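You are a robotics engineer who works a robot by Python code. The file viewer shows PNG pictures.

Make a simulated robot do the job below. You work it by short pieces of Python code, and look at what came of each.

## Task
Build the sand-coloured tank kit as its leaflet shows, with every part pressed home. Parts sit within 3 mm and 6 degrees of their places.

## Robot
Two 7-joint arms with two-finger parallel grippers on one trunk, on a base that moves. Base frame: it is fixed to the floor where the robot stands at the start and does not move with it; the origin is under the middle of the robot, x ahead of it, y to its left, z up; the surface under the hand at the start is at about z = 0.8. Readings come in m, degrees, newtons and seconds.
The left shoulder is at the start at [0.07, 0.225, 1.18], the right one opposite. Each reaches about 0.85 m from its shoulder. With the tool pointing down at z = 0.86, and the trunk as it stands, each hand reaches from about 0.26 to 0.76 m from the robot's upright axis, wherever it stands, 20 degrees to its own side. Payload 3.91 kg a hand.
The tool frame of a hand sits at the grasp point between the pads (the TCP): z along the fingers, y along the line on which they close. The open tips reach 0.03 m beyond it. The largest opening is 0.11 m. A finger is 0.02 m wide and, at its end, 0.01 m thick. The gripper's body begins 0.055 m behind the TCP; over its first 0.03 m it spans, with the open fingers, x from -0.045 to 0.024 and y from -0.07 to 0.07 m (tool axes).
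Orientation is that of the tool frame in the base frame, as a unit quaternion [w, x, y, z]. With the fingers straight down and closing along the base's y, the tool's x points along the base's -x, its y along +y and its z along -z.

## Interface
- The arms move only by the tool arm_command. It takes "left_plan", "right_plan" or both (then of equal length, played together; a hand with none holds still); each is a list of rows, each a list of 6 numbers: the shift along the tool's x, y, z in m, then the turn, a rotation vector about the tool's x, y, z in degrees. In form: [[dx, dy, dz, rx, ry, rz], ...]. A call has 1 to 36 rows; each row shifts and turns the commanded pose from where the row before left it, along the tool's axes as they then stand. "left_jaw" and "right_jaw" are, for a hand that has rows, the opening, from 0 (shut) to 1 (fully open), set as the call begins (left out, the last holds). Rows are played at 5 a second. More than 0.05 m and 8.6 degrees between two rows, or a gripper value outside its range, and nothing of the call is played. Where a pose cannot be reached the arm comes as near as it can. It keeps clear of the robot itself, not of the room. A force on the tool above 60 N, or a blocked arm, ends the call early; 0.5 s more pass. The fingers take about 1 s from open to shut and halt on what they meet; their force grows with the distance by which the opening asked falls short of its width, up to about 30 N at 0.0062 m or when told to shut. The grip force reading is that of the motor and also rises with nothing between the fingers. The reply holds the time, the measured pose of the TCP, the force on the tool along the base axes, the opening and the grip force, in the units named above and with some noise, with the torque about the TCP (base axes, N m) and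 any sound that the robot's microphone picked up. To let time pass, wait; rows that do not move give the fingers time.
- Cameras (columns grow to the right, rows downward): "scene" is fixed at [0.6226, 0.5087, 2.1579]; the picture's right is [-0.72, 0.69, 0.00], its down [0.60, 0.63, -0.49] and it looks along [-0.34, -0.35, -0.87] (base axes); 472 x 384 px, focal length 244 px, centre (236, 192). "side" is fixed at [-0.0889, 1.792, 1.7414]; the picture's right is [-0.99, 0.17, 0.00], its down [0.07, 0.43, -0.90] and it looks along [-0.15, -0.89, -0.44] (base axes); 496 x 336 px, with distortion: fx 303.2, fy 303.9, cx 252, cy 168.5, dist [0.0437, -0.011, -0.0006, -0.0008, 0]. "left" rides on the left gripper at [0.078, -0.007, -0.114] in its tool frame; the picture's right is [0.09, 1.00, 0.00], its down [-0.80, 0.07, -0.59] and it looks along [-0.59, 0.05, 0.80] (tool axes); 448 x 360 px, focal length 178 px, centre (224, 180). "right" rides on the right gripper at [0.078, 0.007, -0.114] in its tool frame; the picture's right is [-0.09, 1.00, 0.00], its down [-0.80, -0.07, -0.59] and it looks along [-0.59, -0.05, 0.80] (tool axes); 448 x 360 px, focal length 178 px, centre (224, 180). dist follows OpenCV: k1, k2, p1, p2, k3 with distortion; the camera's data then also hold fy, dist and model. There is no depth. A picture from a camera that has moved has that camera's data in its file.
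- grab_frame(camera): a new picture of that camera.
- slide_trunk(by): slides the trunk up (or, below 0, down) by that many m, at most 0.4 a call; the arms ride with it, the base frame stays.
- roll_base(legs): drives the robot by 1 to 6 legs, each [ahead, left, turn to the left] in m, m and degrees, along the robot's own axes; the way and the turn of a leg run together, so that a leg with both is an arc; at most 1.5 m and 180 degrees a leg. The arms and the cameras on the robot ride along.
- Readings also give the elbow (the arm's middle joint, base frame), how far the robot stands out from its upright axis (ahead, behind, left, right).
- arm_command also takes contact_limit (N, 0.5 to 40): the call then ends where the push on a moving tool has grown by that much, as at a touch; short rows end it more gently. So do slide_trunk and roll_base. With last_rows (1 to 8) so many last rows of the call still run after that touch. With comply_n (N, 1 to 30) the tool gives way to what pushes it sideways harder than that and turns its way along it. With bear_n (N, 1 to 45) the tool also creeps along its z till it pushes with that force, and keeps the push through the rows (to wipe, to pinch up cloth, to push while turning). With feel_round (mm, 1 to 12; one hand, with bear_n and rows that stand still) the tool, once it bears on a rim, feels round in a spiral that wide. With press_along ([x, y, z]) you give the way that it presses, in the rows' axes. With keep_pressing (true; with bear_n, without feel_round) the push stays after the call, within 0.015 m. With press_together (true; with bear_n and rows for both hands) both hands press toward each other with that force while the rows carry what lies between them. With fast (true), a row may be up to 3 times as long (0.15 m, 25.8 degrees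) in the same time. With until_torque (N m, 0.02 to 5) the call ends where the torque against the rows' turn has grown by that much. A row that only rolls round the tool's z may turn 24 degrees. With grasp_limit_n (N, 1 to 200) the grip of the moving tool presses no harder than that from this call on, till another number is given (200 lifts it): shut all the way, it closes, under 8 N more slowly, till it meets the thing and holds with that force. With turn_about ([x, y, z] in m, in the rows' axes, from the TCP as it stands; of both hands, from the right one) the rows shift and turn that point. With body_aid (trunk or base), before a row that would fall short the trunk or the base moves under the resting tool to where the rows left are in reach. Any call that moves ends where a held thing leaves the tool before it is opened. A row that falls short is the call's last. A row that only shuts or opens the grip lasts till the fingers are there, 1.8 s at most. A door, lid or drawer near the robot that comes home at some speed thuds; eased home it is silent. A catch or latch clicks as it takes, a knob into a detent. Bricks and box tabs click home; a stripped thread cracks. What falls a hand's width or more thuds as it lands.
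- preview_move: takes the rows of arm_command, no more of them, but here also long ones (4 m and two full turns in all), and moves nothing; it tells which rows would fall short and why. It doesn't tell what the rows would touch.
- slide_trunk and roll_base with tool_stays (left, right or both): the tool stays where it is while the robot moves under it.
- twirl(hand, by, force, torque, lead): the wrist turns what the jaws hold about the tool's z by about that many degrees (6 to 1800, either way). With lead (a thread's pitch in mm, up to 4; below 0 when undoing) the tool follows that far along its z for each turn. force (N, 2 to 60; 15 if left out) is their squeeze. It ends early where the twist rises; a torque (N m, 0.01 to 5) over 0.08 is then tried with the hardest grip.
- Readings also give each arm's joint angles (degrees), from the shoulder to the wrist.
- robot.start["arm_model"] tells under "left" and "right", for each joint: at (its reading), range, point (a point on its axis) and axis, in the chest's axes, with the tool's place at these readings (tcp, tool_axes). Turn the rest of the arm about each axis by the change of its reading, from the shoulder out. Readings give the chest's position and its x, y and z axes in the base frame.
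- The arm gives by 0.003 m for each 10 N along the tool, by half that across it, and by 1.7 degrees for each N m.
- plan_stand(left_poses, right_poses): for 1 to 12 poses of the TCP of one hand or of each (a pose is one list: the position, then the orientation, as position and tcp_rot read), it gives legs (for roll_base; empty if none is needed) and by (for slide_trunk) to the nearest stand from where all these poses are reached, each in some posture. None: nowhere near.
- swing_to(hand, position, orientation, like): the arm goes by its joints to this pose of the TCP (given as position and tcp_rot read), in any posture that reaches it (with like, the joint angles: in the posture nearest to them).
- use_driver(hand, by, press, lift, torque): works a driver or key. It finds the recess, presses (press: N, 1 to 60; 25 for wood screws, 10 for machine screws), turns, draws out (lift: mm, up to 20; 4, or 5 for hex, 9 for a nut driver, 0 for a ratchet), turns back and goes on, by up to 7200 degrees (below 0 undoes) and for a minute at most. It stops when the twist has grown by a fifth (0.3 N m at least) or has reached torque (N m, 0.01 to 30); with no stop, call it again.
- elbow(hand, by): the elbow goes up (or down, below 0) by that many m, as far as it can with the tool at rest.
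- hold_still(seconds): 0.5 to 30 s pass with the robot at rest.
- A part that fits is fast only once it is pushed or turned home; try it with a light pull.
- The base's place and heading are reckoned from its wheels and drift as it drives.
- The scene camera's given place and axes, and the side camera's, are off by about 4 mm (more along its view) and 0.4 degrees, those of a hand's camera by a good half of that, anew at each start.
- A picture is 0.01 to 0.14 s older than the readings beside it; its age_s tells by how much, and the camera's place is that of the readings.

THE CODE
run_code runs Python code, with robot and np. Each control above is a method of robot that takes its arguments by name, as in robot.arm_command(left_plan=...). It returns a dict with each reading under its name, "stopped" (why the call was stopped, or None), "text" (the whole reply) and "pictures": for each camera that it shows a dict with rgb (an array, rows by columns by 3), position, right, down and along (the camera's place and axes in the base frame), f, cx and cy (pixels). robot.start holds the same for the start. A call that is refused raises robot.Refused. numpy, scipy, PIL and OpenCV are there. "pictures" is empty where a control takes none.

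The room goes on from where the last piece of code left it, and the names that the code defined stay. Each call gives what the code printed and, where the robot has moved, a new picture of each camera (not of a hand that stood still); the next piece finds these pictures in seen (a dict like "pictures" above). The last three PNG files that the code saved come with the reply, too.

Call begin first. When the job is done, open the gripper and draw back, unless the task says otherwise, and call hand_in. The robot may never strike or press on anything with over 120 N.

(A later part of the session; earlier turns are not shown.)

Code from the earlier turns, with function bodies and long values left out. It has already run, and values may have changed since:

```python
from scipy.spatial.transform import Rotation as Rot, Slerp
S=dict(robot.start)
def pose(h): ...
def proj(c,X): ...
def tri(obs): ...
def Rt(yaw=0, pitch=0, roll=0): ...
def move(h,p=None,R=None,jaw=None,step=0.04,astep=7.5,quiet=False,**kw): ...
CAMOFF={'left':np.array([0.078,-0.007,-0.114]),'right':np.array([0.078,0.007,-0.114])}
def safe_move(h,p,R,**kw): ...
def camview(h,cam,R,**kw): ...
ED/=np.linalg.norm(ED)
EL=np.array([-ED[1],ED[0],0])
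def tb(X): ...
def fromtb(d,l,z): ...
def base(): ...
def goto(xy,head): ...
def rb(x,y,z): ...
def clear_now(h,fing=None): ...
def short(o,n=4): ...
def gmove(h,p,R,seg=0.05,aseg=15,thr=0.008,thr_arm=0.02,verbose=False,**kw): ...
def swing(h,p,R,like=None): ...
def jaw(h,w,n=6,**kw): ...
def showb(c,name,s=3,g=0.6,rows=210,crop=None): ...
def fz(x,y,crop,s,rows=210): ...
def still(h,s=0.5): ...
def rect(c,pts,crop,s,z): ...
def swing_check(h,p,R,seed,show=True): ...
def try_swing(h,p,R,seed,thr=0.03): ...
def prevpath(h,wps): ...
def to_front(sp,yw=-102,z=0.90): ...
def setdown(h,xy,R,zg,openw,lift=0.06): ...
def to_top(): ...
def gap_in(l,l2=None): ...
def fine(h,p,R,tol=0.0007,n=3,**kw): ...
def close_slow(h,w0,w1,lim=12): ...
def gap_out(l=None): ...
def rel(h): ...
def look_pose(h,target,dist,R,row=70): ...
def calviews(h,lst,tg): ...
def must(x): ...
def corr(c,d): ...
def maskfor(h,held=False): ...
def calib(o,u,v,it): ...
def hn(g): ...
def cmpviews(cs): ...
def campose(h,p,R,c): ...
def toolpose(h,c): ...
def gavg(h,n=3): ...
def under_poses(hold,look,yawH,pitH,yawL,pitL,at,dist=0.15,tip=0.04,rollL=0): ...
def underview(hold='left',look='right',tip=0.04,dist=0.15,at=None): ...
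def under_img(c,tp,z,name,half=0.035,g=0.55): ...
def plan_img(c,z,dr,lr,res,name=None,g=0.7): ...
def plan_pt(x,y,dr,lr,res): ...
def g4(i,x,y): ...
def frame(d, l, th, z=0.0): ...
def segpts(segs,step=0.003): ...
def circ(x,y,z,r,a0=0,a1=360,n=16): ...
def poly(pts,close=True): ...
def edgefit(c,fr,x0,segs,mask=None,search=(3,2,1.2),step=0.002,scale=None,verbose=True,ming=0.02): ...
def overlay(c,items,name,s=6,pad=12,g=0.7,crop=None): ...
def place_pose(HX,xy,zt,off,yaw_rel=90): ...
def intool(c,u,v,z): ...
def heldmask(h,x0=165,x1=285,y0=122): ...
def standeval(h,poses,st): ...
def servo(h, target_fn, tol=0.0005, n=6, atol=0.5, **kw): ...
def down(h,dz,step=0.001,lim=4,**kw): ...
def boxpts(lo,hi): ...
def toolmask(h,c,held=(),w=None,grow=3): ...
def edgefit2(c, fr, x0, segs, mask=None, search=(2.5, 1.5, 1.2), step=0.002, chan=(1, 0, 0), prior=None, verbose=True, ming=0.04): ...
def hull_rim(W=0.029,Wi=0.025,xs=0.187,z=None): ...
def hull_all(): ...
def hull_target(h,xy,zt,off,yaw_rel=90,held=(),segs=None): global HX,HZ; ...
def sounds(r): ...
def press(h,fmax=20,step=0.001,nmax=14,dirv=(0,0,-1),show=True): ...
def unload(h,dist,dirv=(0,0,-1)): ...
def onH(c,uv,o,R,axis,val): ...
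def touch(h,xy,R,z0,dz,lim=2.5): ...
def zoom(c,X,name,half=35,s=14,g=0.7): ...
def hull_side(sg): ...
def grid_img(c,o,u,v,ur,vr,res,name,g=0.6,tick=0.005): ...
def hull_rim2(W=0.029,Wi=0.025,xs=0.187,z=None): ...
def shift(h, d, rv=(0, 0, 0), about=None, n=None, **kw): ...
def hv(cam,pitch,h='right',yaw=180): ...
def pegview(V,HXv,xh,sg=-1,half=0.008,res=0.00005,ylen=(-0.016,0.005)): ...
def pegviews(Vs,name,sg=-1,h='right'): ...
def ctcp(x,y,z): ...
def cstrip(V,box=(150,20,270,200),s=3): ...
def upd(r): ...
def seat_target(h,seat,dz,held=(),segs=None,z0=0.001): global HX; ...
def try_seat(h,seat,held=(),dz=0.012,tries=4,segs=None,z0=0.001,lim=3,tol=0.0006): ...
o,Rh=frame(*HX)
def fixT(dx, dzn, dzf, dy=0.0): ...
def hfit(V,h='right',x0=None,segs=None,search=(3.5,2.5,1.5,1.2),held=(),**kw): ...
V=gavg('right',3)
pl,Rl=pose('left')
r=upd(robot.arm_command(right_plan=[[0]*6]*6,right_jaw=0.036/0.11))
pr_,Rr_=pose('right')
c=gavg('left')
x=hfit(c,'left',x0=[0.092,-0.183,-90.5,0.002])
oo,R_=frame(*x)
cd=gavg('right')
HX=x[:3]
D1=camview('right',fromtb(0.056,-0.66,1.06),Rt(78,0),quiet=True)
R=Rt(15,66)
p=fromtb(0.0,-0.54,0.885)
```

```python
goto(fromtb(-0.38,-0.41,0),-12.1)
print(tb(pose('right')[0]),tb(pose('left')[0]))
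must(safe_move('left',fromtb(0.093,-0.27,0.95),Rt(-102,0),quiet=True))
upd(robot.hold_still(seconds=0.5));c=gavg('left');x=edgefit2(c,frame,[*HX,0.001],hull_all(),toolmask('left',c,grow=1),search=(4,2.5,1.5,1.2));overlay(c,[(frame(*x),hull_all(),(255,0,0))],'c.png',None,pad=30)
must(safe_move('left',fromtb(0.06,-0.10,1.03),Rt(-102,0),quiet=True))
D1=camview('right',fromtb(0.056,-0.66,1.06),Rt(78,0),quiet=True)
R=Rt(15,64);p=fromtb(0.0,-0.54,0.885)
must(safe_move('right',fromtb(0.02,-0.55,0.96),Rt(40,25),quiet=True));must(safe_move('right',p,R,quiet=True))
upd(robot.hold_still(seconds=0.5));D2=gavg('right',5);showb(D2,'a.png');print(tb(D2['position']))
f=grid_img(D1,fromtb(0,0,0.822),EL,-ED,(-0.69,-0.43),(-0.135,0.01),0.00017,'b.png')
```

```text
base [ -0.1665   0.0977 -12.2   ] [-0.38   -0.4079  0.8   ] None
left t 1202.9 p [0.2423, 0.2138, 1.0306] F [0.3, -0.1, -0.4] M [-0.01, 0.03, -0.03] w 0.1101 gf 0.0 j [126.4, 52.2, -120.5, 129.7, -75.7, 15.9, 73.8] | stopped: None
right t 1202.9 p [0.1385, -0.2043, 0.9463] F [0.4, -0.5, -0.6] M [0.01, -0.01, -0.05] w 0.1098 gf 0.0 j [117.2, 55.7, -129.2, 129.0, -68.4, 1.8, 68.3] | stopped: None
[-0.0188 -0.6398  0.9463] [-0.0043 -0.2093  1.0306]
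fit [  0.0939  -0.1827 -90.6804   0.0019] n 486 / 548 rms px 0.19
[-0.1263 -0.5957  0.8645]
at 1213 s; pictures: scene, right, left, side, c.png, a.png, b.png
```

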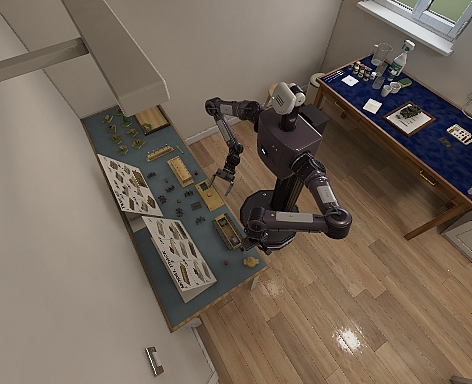

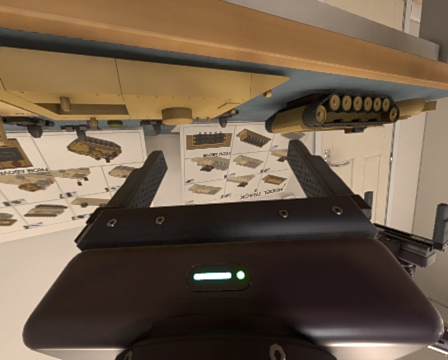

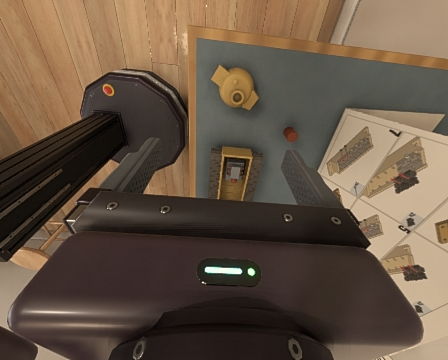

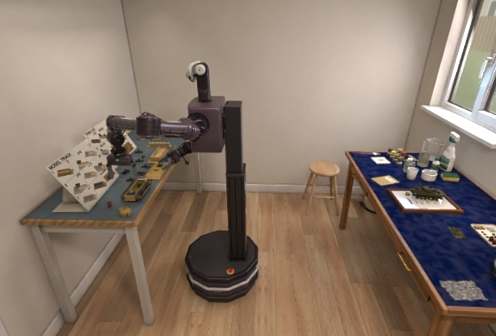

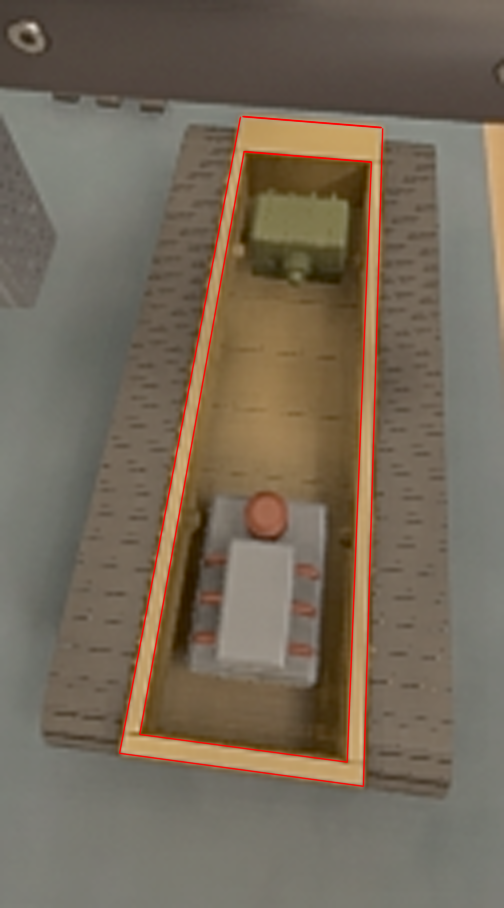

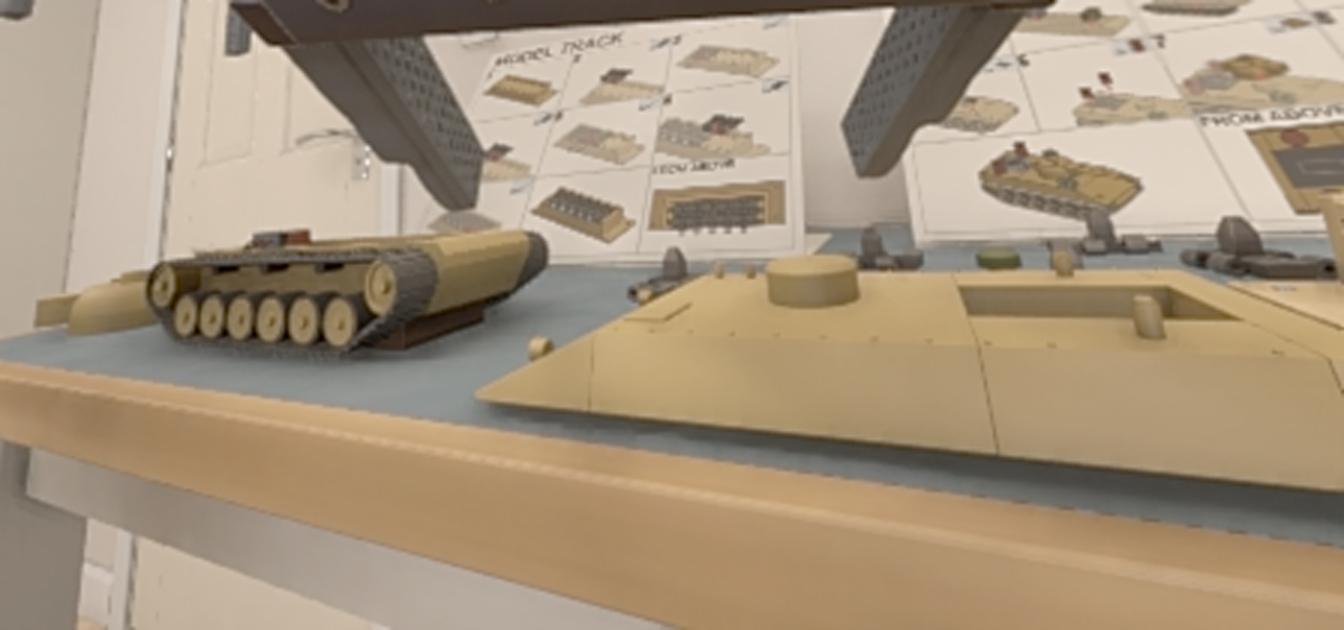

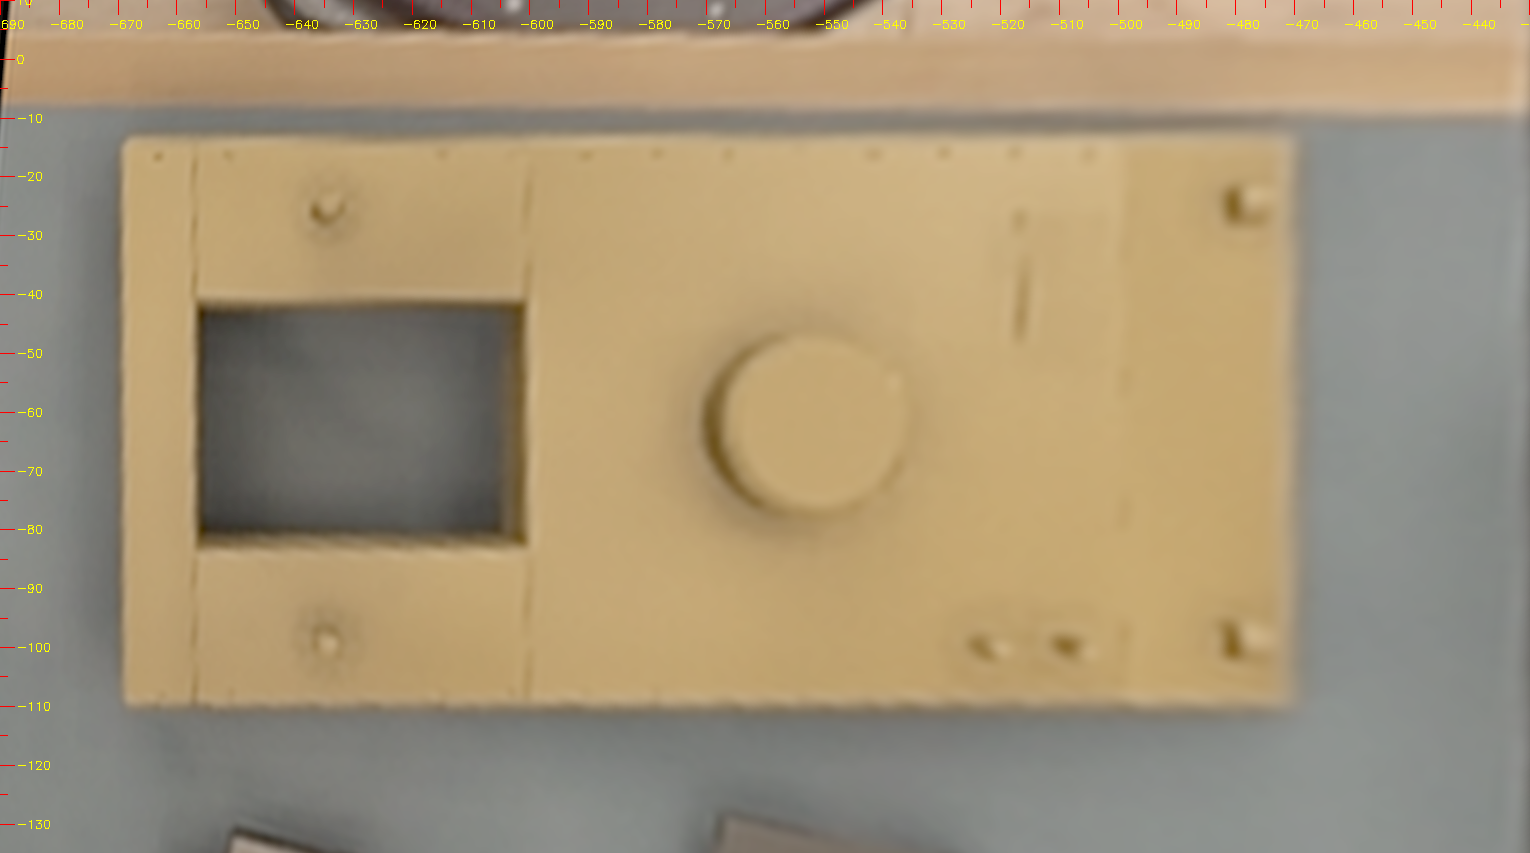

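```python
HX=x[:3]
def uvb(x,y,s=3,rows=210): return 448-x/s,rows-y/s
def uvr(c,d,l,z): return proj(c,fromtb(d,l,z))
for n,a,b in (('open near-front',(970,316),(0.041,-0.601)),('open far-front',(960,285),(0.083,-0.601)),('open far-rear',(1168,286),(0.083,-0.657)),('open near-rear',(1240,319),(0.042,-0.657)),
              ('boss top',(811,261),(0.062,-0.5513)),('front tip near',(476,399),(0.0125,-0.470)),('seam bottom',(997,454),(0.013,-0.6005)),('peg near top',(1145,297),(0.0245,-0.634))):
    X,e=tri([(D2,*uvb(*a)),(D1,*uvr(D1,*b,0.822))]);print(n,tb(X),e)
f=grid_img(D2,fromtb(0.011,0,0.8),-EL,np.array([0,0,1.]),(0.44,0.69),(-0.01,0.05),0.00016,'a.png')
```

```text
open near-front [ 0.0412 -0.6023  0.8258] [0.0004, 0.0004]
open far-front [ 0.0825 -0.6025  0.826 ] [0.0005, 0.0005]
open far-rear [ 0.0826 -0.6572  0.8253] [0.0002, 0.0002]
open near-rear [ 0.0422 -0.657   0.8257] [0.0001, 0.0001]
boss top [ 0.0617 -0.5587  0.8378] [0.0003, 0.0003]
front tip near [ 0.0104 -0.4597  0.8069] [0.0014, 0.0014]
seam bottom [ 0.01   -0.5994  0.8068] [0.0025, 0.0025]
peg near top [ 0.0259 -0.6357  0.8338] [0.0006, 0.0006]
at 1213 s; pictures: a.png
```

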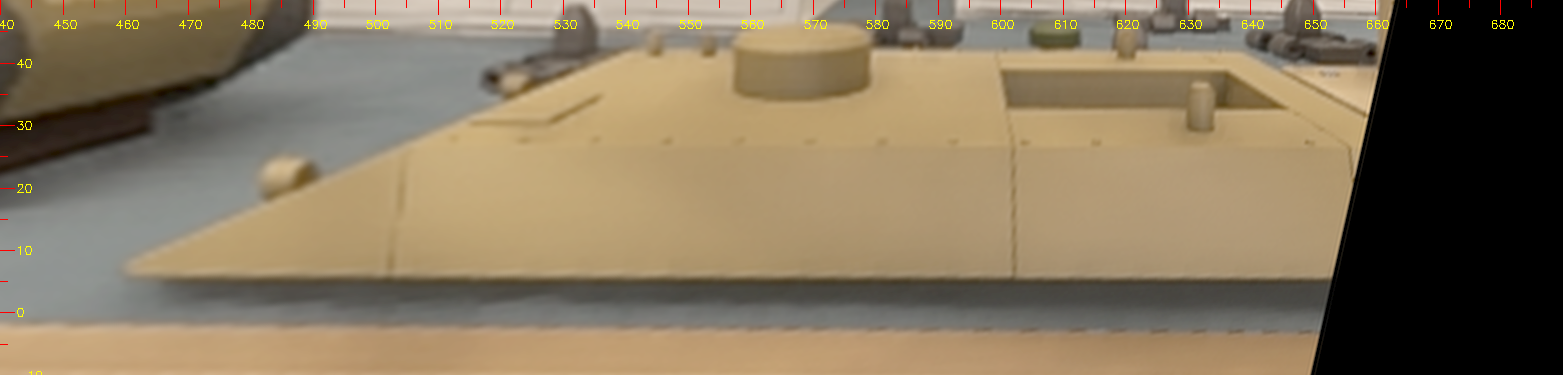

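```python
must(safe_move('right',fromtb(0.02,-0.55,0.96),Rt(40,25),quiet=True))
must(safe_move('right',fromtb(0.062,-0.5585,0.95),Rt(150,0),quiet=True,jaw=0.05/0.11))
must(safe_move('right',fromtb(0.062,-0.5585,0.90),Rt(258,0),quiet=True))
upd(robot.hold_still(seconds=0.5));c=gavg('right');showb(c,'a.png');print(S['right_joint angles'],tb(c['tool'][0]))
f=grid_img(c,fromtb(0,0,0.8378),-EL,ED,(0.50,0.62),(0.0,0.12),0.00012,'b.png')
```

```text
[107.3, 31.1, -127.4, 107.9, -59.2, 5.6, -106.6] [ 0.0609 -0.5573  0.8994]
at 1223 s; pictures: scene, right, side, a.png, b.png
```

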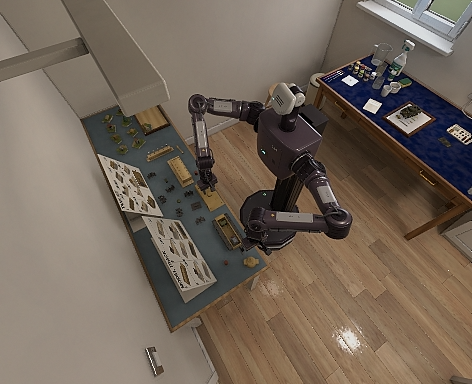

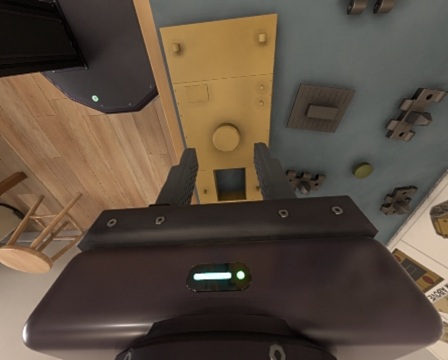

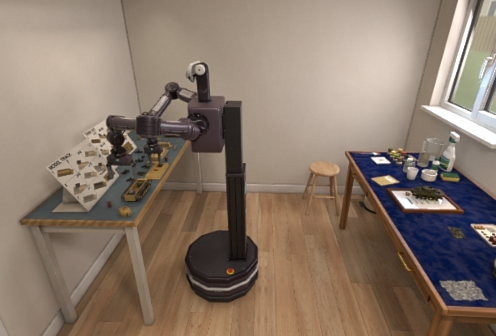

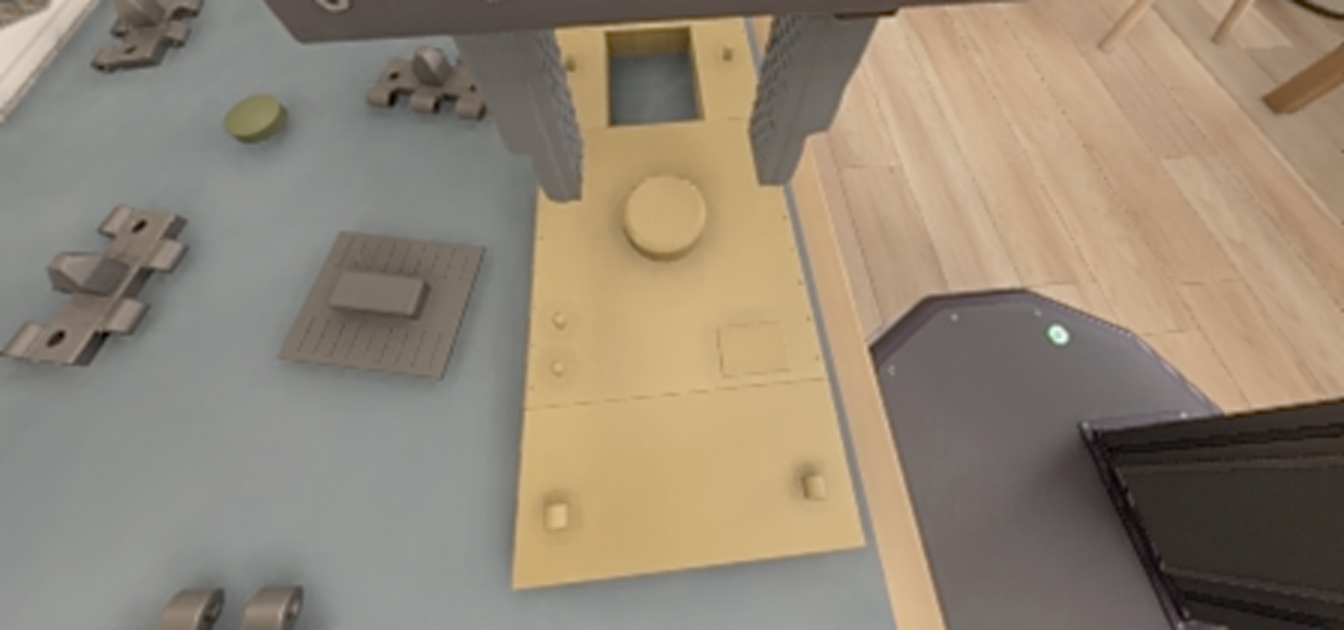

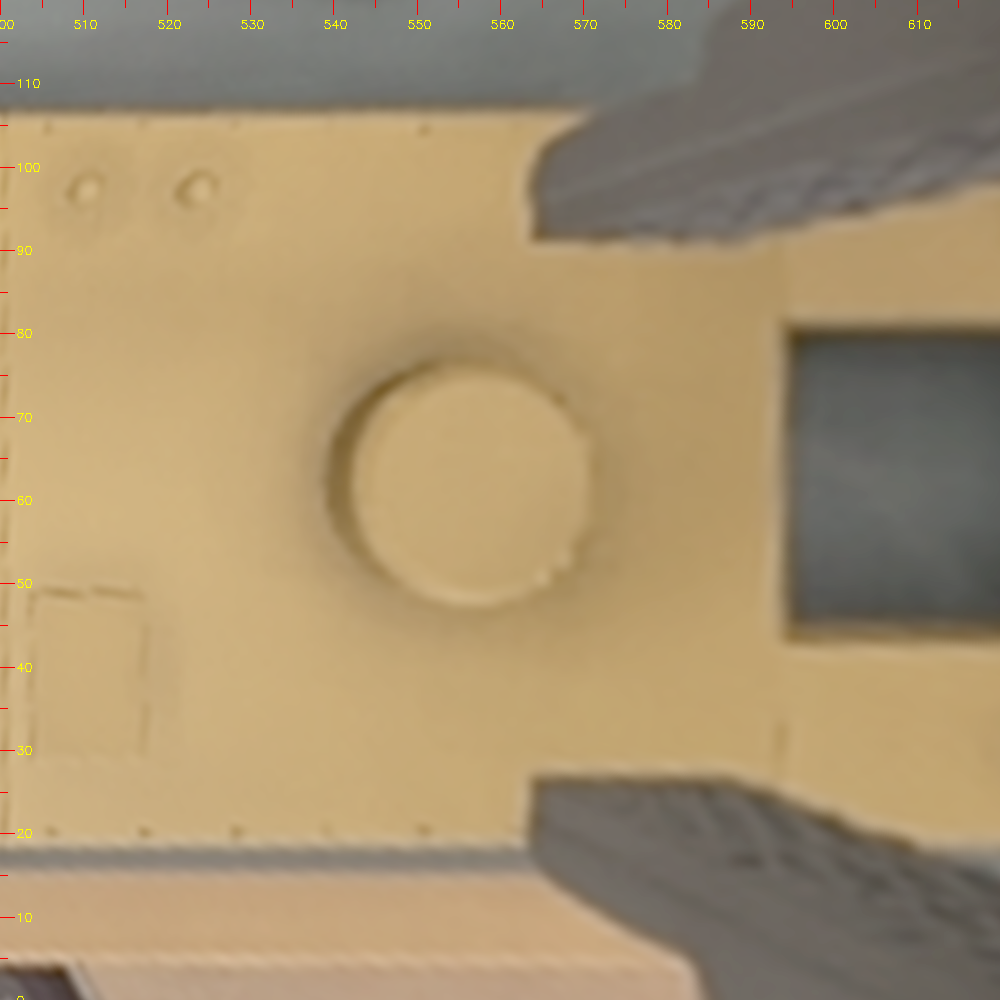

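```python
R=Rt(258,0);p=fromtb(0.0618,-0.5572,0.866)
move('right',p,R,step=0.01,quiet=True,jaw=0.042/0.11);fine('right',p,R)
r=down('right',0.014,0.001,2.5);zt=pose('right')[0][2]
shift('right',[0,0,0.001])
jaw('right',0,9,grasp_limit_n=200);still('right',1)
cg=gavg('right',4)
shift('right',[0,0,0.03],step=0.003);still('right',1.5)
cg2=gavg('right',4);showb(cg2,'a.png')
p1,R1=cg2['tool']
f=grid_img(cg2,p1+R1[:,2]*0.031,R1[:,0],-R1[:,1],(0.0,0.11),(-0.06,0.06),0.00012,'b.png')
```

```text
at [ 0.0614 -0.5583  0.8666] err [-0.6 -1.   0.6] [ 0.4  0.3 -0.1]
down -> [ 0.0611 -0.558   0.8553] F [0.9, -0.1, 0.3] M [-0.01, 0.0, 0.01] w 0.0422 STOP []
right t 1232.1 p [0.2335, -0.1391, 0.8561] F [-0.3, -0.8, 1.5] M [-0.04, 0.03, -0.01] w 0.0286 gf 29.8 j [101.4, 29.9, -129.0, 104.1, -55.0, 2.2, -108.7] | stopped: None
   >> right joints allow a turn about the tool's z of: [290.0, -70.0]
  still right [ 0.0607 -0.5563  0.8561] F [0.3, 0.8, 0.9] M [-0.05, -0.01, -0.01] w 0.0286
  still right [ 0.0621 -0.5577  0.8857] F [0.8, -0.6, -1.1] M [0.0, 0.0, -0.02] w 0.0286
at 1237 s; pictures: scene, right, side, a.png, b.png
```

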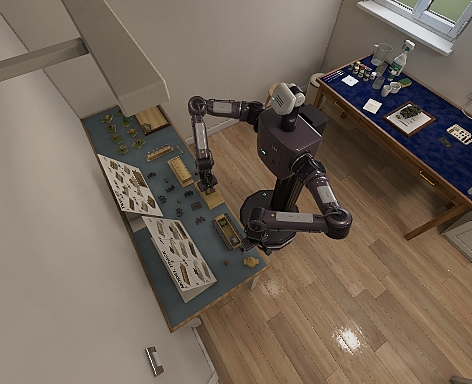

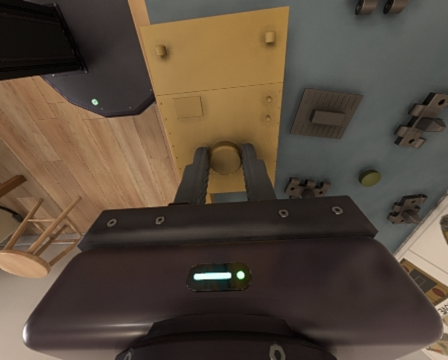

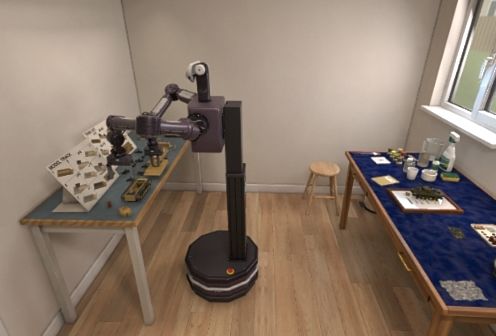

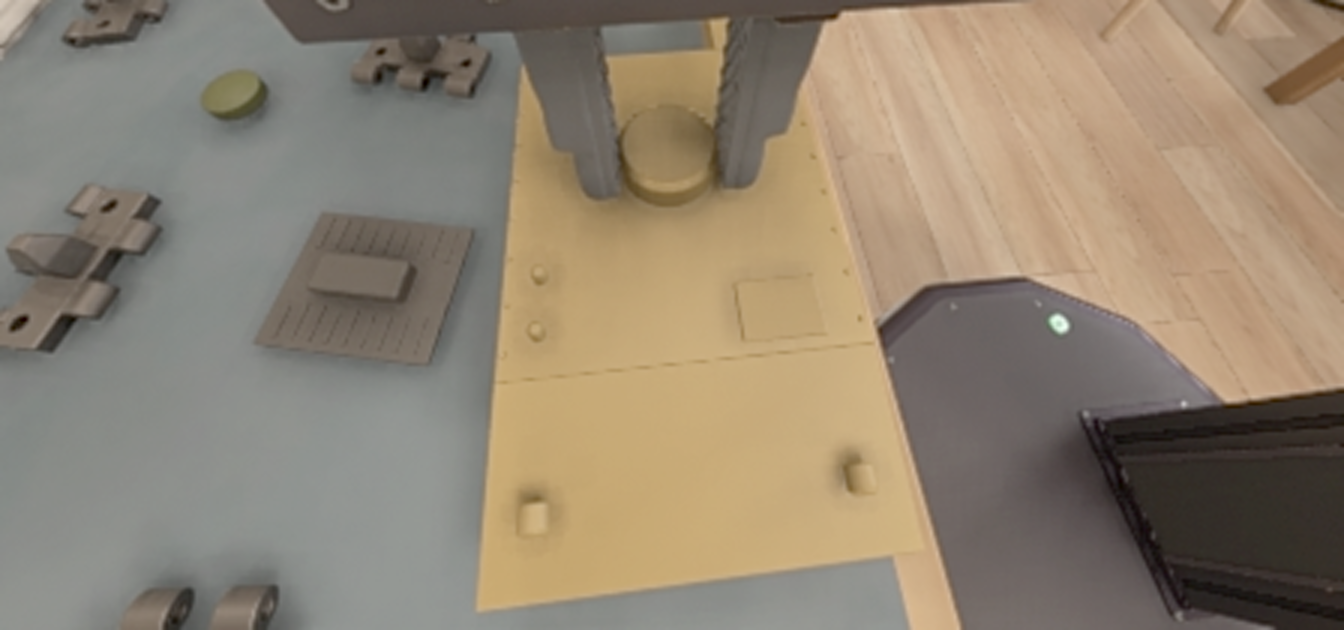

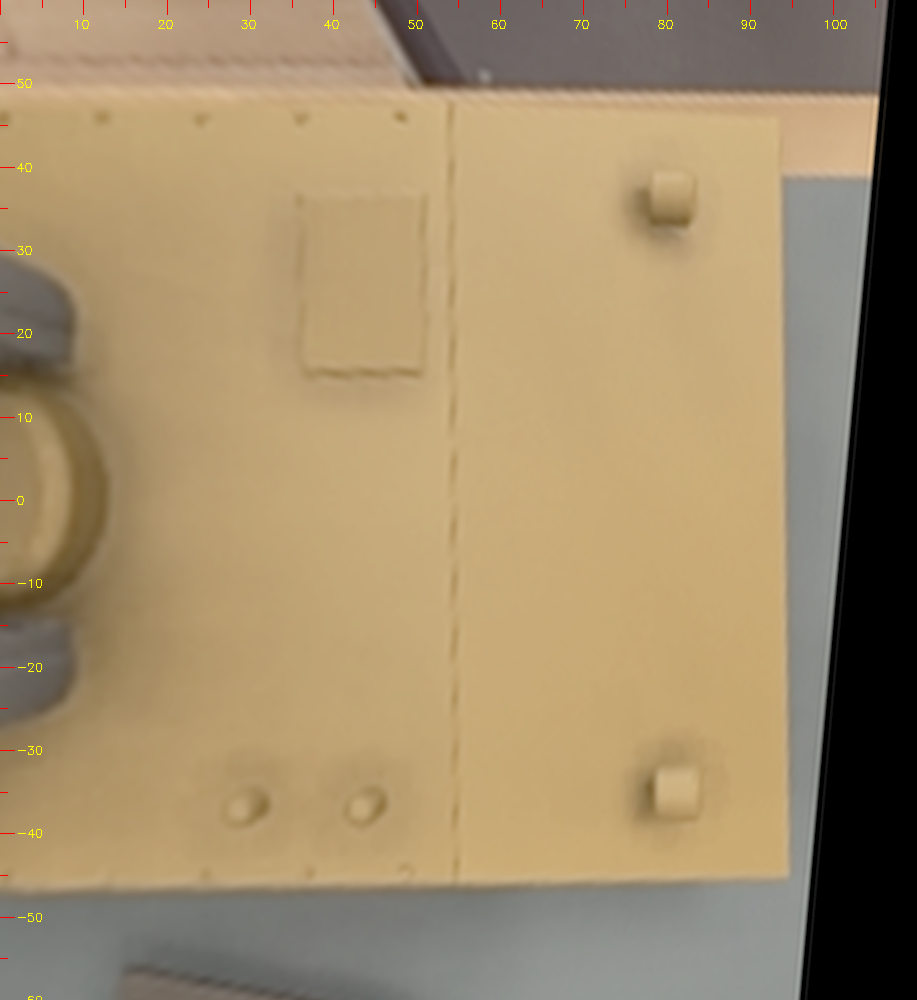

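```python
must(safe_move('right',fromtb(0.08,-0.56,1.00),Rt(258,0),quiet=True,step=0.02))
must(safe_move('right',fromtb(0.12,-0.50,1.13),Rt(258,0),quiet=True,step=0.02))
must(safe_move('right',fromtb(0.12,-0.48,1.13),Rt(168,0),quiet=True,astep=5))
Rl=Rt(-102,103);pl=fromtb(0.12,-0.30,0.925)-Rl@CAMOFF['left'];print(tb(pl),tb(pl+Rl[:,2]*0.03))
print(prevpath('left',[(pl+EL*0.15,Rl),(pl,Rl)])[:400]);print(S['right_joint angles'])
```

```text
[ 0.127  -0.3935  1.0266] [ 0.127  -0.4228  1.0334]
every row is in reach
[131.0, 16.3, -118.6, 91.8, -73.5, 38.6, -19.0]
at 1246 s; pictures: scene, right, side
```

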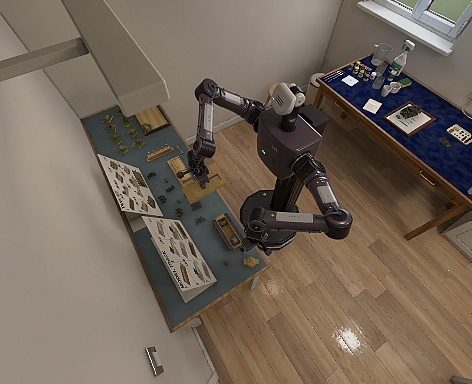

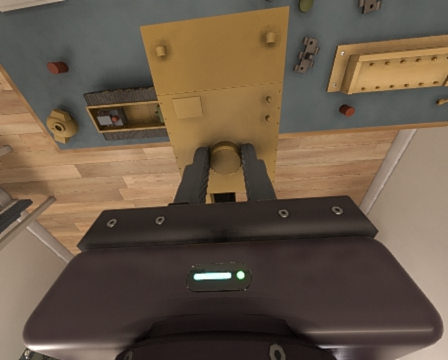

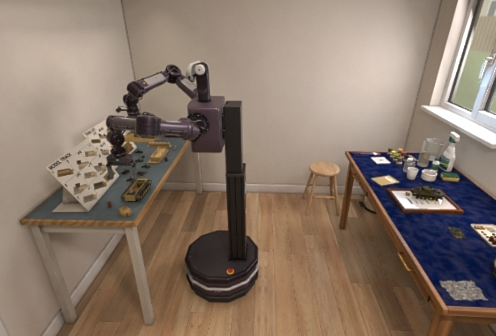

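```python
must(safe_move('left',pl+EL*0.15,Rl,quiet=True));print(tb(S['left_elbow']),short(clear_now('left')))
must(safe_move('left',pl,Rl,quiet=True,step=0.02,contact_limit=4));upd(robot.hold_still(seconds=0.5))
U=gavg('left',8);tp=gavg('right',2)['tool'];showb(U,'a.png',3,0.5)
p1,R1=tp
f=grid_img(U,p1+R1[:,2]*0.056,R1[:,0],R1[:,1],(-0.125,0.11),(-0.06,0.06),0.00016,'b.png',g=0.45)
```

```text
[-0.1778  0.0638  1.1372] {'h3': 0.159, 'h0': 0.169, 'h1': 0.169, 'wrist': 0.18}
at 1256 s; pictures: scene, left, side, a.png, b.png
```

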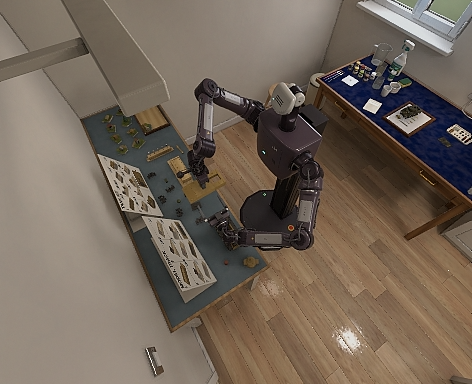

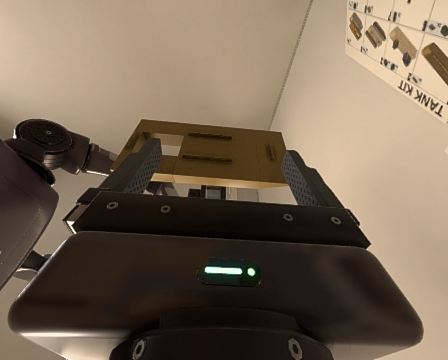

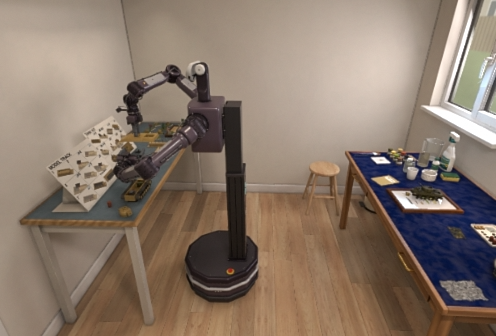

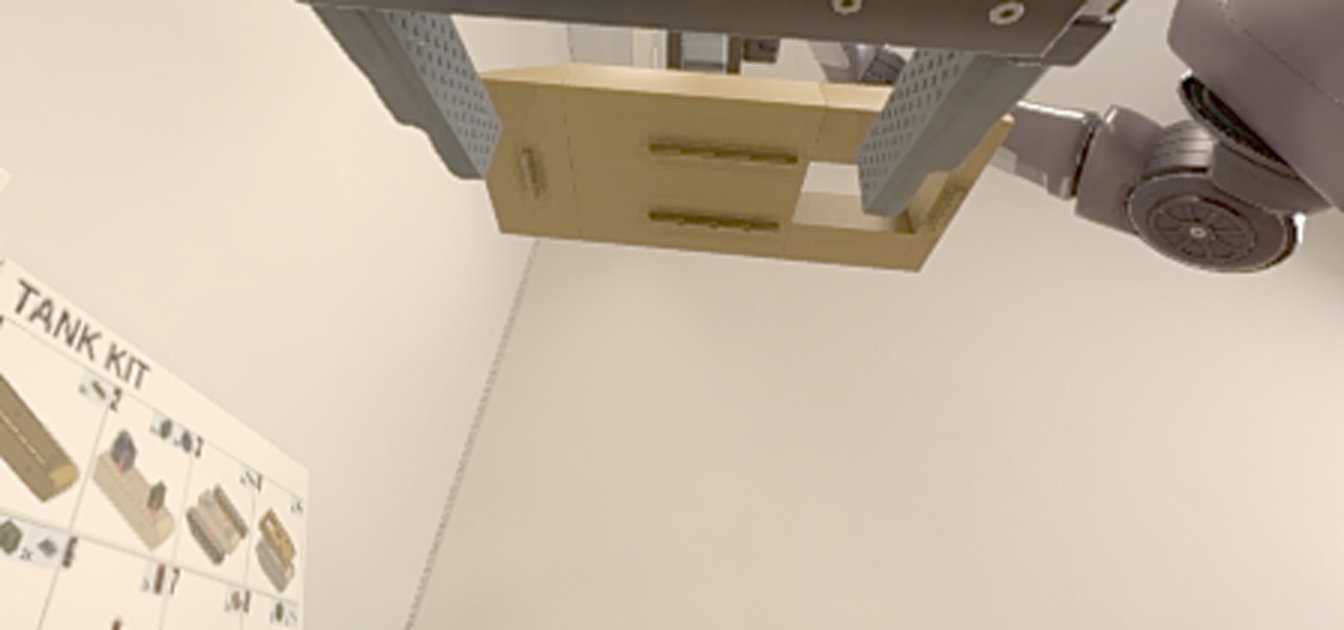

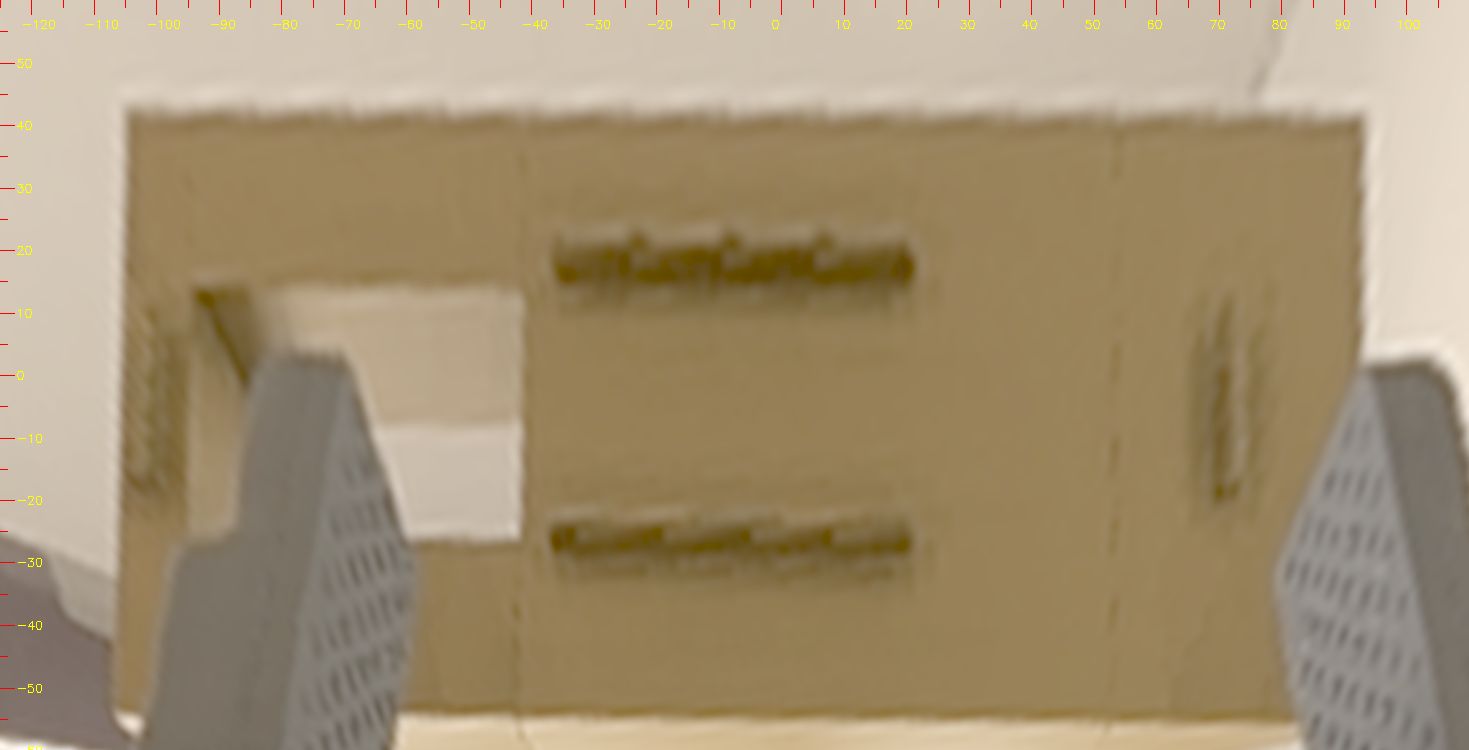

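```python
must(safe_move('left',pl+EL*0.15,Rl,quiet=True))
o,Rh=frame(*HX);hd=np.degrees(np.arctan2(Rh[1,0],Rh[0,0]))
must(safe_move('left',fromtb(0.09,-0.10,1.0),Rt(hd,50),quiet=True))
must(safe_move('right',fromtb(0.12,-0.48,1.10),Rt(hd+180,0),quiet=True,astep=5))
# deck in the tool frame, from the right camera
c=gavg('right',4);p1,R1=c['tool']
def deckframe_tool(c):
    p1,R1=c['tool']
    def fr(x,y,th,z):
        Q=Rot.from_euler('z',th,degrees=True).as_matrix();B=R1@np.diag([1.,-1,-1])
        return p1+B@np.array([x,y,z]),B@Q
    return fr
DW,DT,DHh=0.051,0.0475,0.0197
dsegs=[((0.205,-DW,0),(0.207,-DW,0))]*0+[((0.207,-DW,0),(0.207,DW,0))]+[((0.207,DW,0),(0.165,DT,DHh)),((0.165,DT,DHh),(0.09,DT,DHh)),((0.09,-DT,DHh),(0.165,-DT,DHh)),((0.165,-DT,DHh),(0.207,-DW,0))]
xd=edgefit2(c,deckframe_tool(c),[-0.1105,0,0.5,-0.0505],dsegs,toolmask('right',c,grow=1),search=(4,2.5,1.5),prior=[0.005,0.005,3,0.0001])
overlay(c,[(deckframe_tool(c)(*xd),dsegs+[((0.165,DT,DHh),(0.165,-DT,DHh))]+circ(0.1105,0,DHh+0.012,0.0135),(255,0,0))],'a.png',None)
```

```text
fit [-0.1107 -0.0012  0.6129 -0.0509] n 121 / 170 rms px 0.34
at 1264 s; pictures: scene, right, left, side, a.png
```

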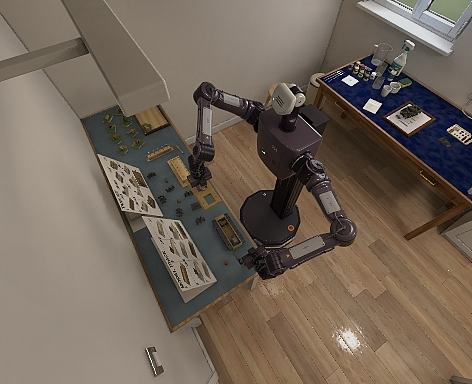

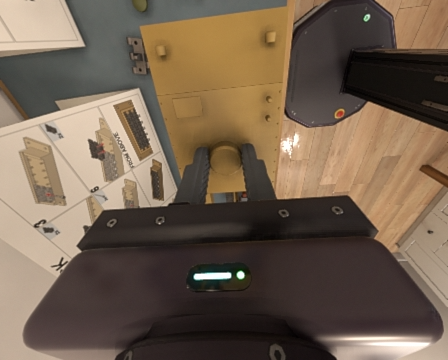

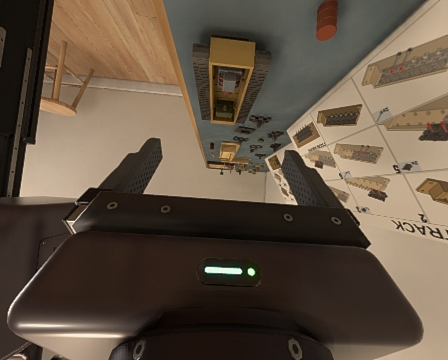

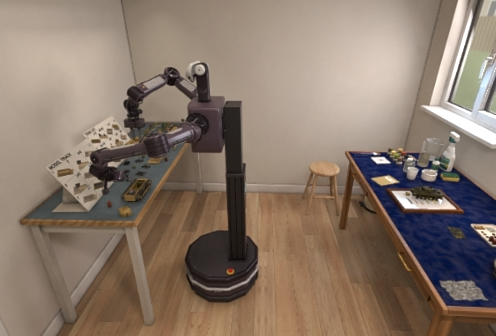

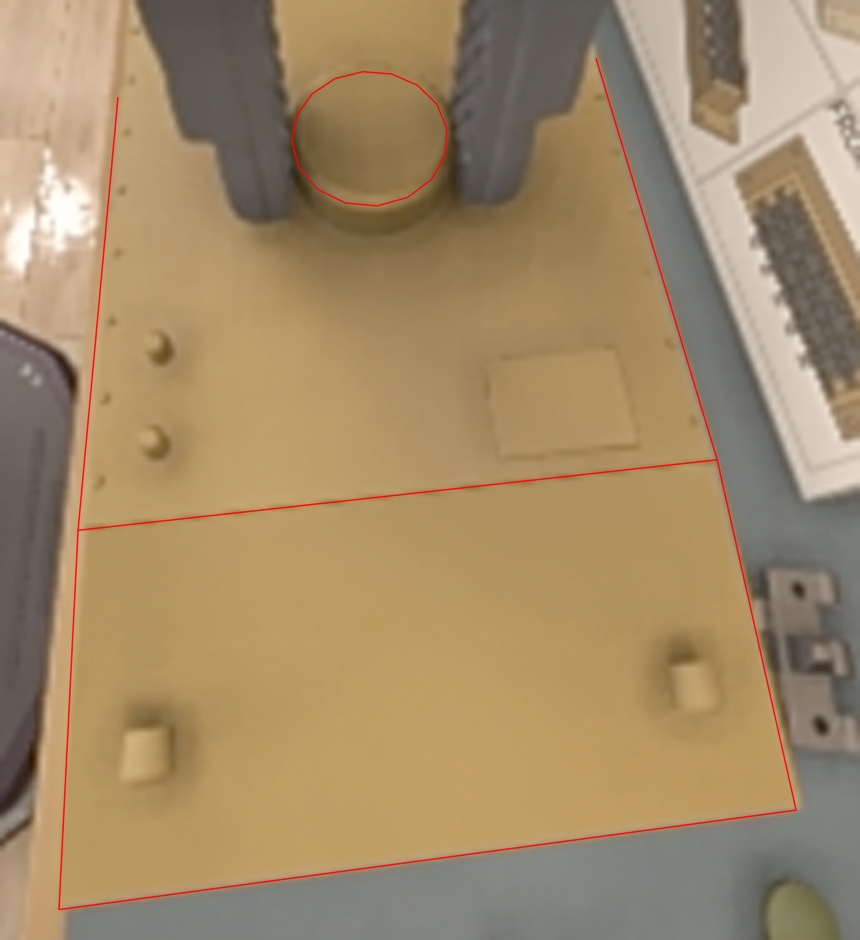

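```python
def deck_tool(o,Rh,dx,dz):
    Q=Rot.from_euler('z',xd[2],degrees=True).as_matrix();B=Rh@Q.T;R=B@np.diag([1.,-1,-1])
    return o+Rh@[dx,0,0.8493+dz]-B@np.array([xd[0],xd[1],xd[3]]),R
p,R=deck_tool(o,Rh,0.0,0.014);print(tb(p))
must(safe_move('right',p+[0,0,0.07],R,quiet=True,step=0.03))
must(safe_move('right',p+[0,0,0.015],R,quiet=True,step=0.01,contact_limit=3));fine('right',p,R,contact_limit=3)
Rl=Rt(hd,62);pl=o+Rh@[-0.185,0,0.885]-Rl@CAMOFF['left'];print(Rh.T@(pl+Rl[:,2]*0.03-o),tb(pl))
must(safe_move('left',pl+[0,0,0.04],Rl,quiet=True));must(safe_move('left',pl,Rl,quiet=True,step=0.01,contact_limit=3))
upd(robot.hold_still(seconds=0.5));L1=gavg('left',6);showb(L1,'a.png',3,0.6)
f=grid_img(L1,o+[0,0,0.8],-Rh[:,1],np.array([0,0,1.]),(-0.065,0.065),(0.0,0.1),0.0001,'b.png')
```

```text
[ 0.0926 -0.2934  0.9142]
  at [ 0.0922 -0.2933  0.915 ] err [-0.3  0.2  0.8] [-0.3 -0.1 -0. ]
[-0.0212  0.007   0.8863] [ 0.1014 -0.135   0.9004]
at 1274 s; pictures: scene, right, left, side, a.png, b.png
```

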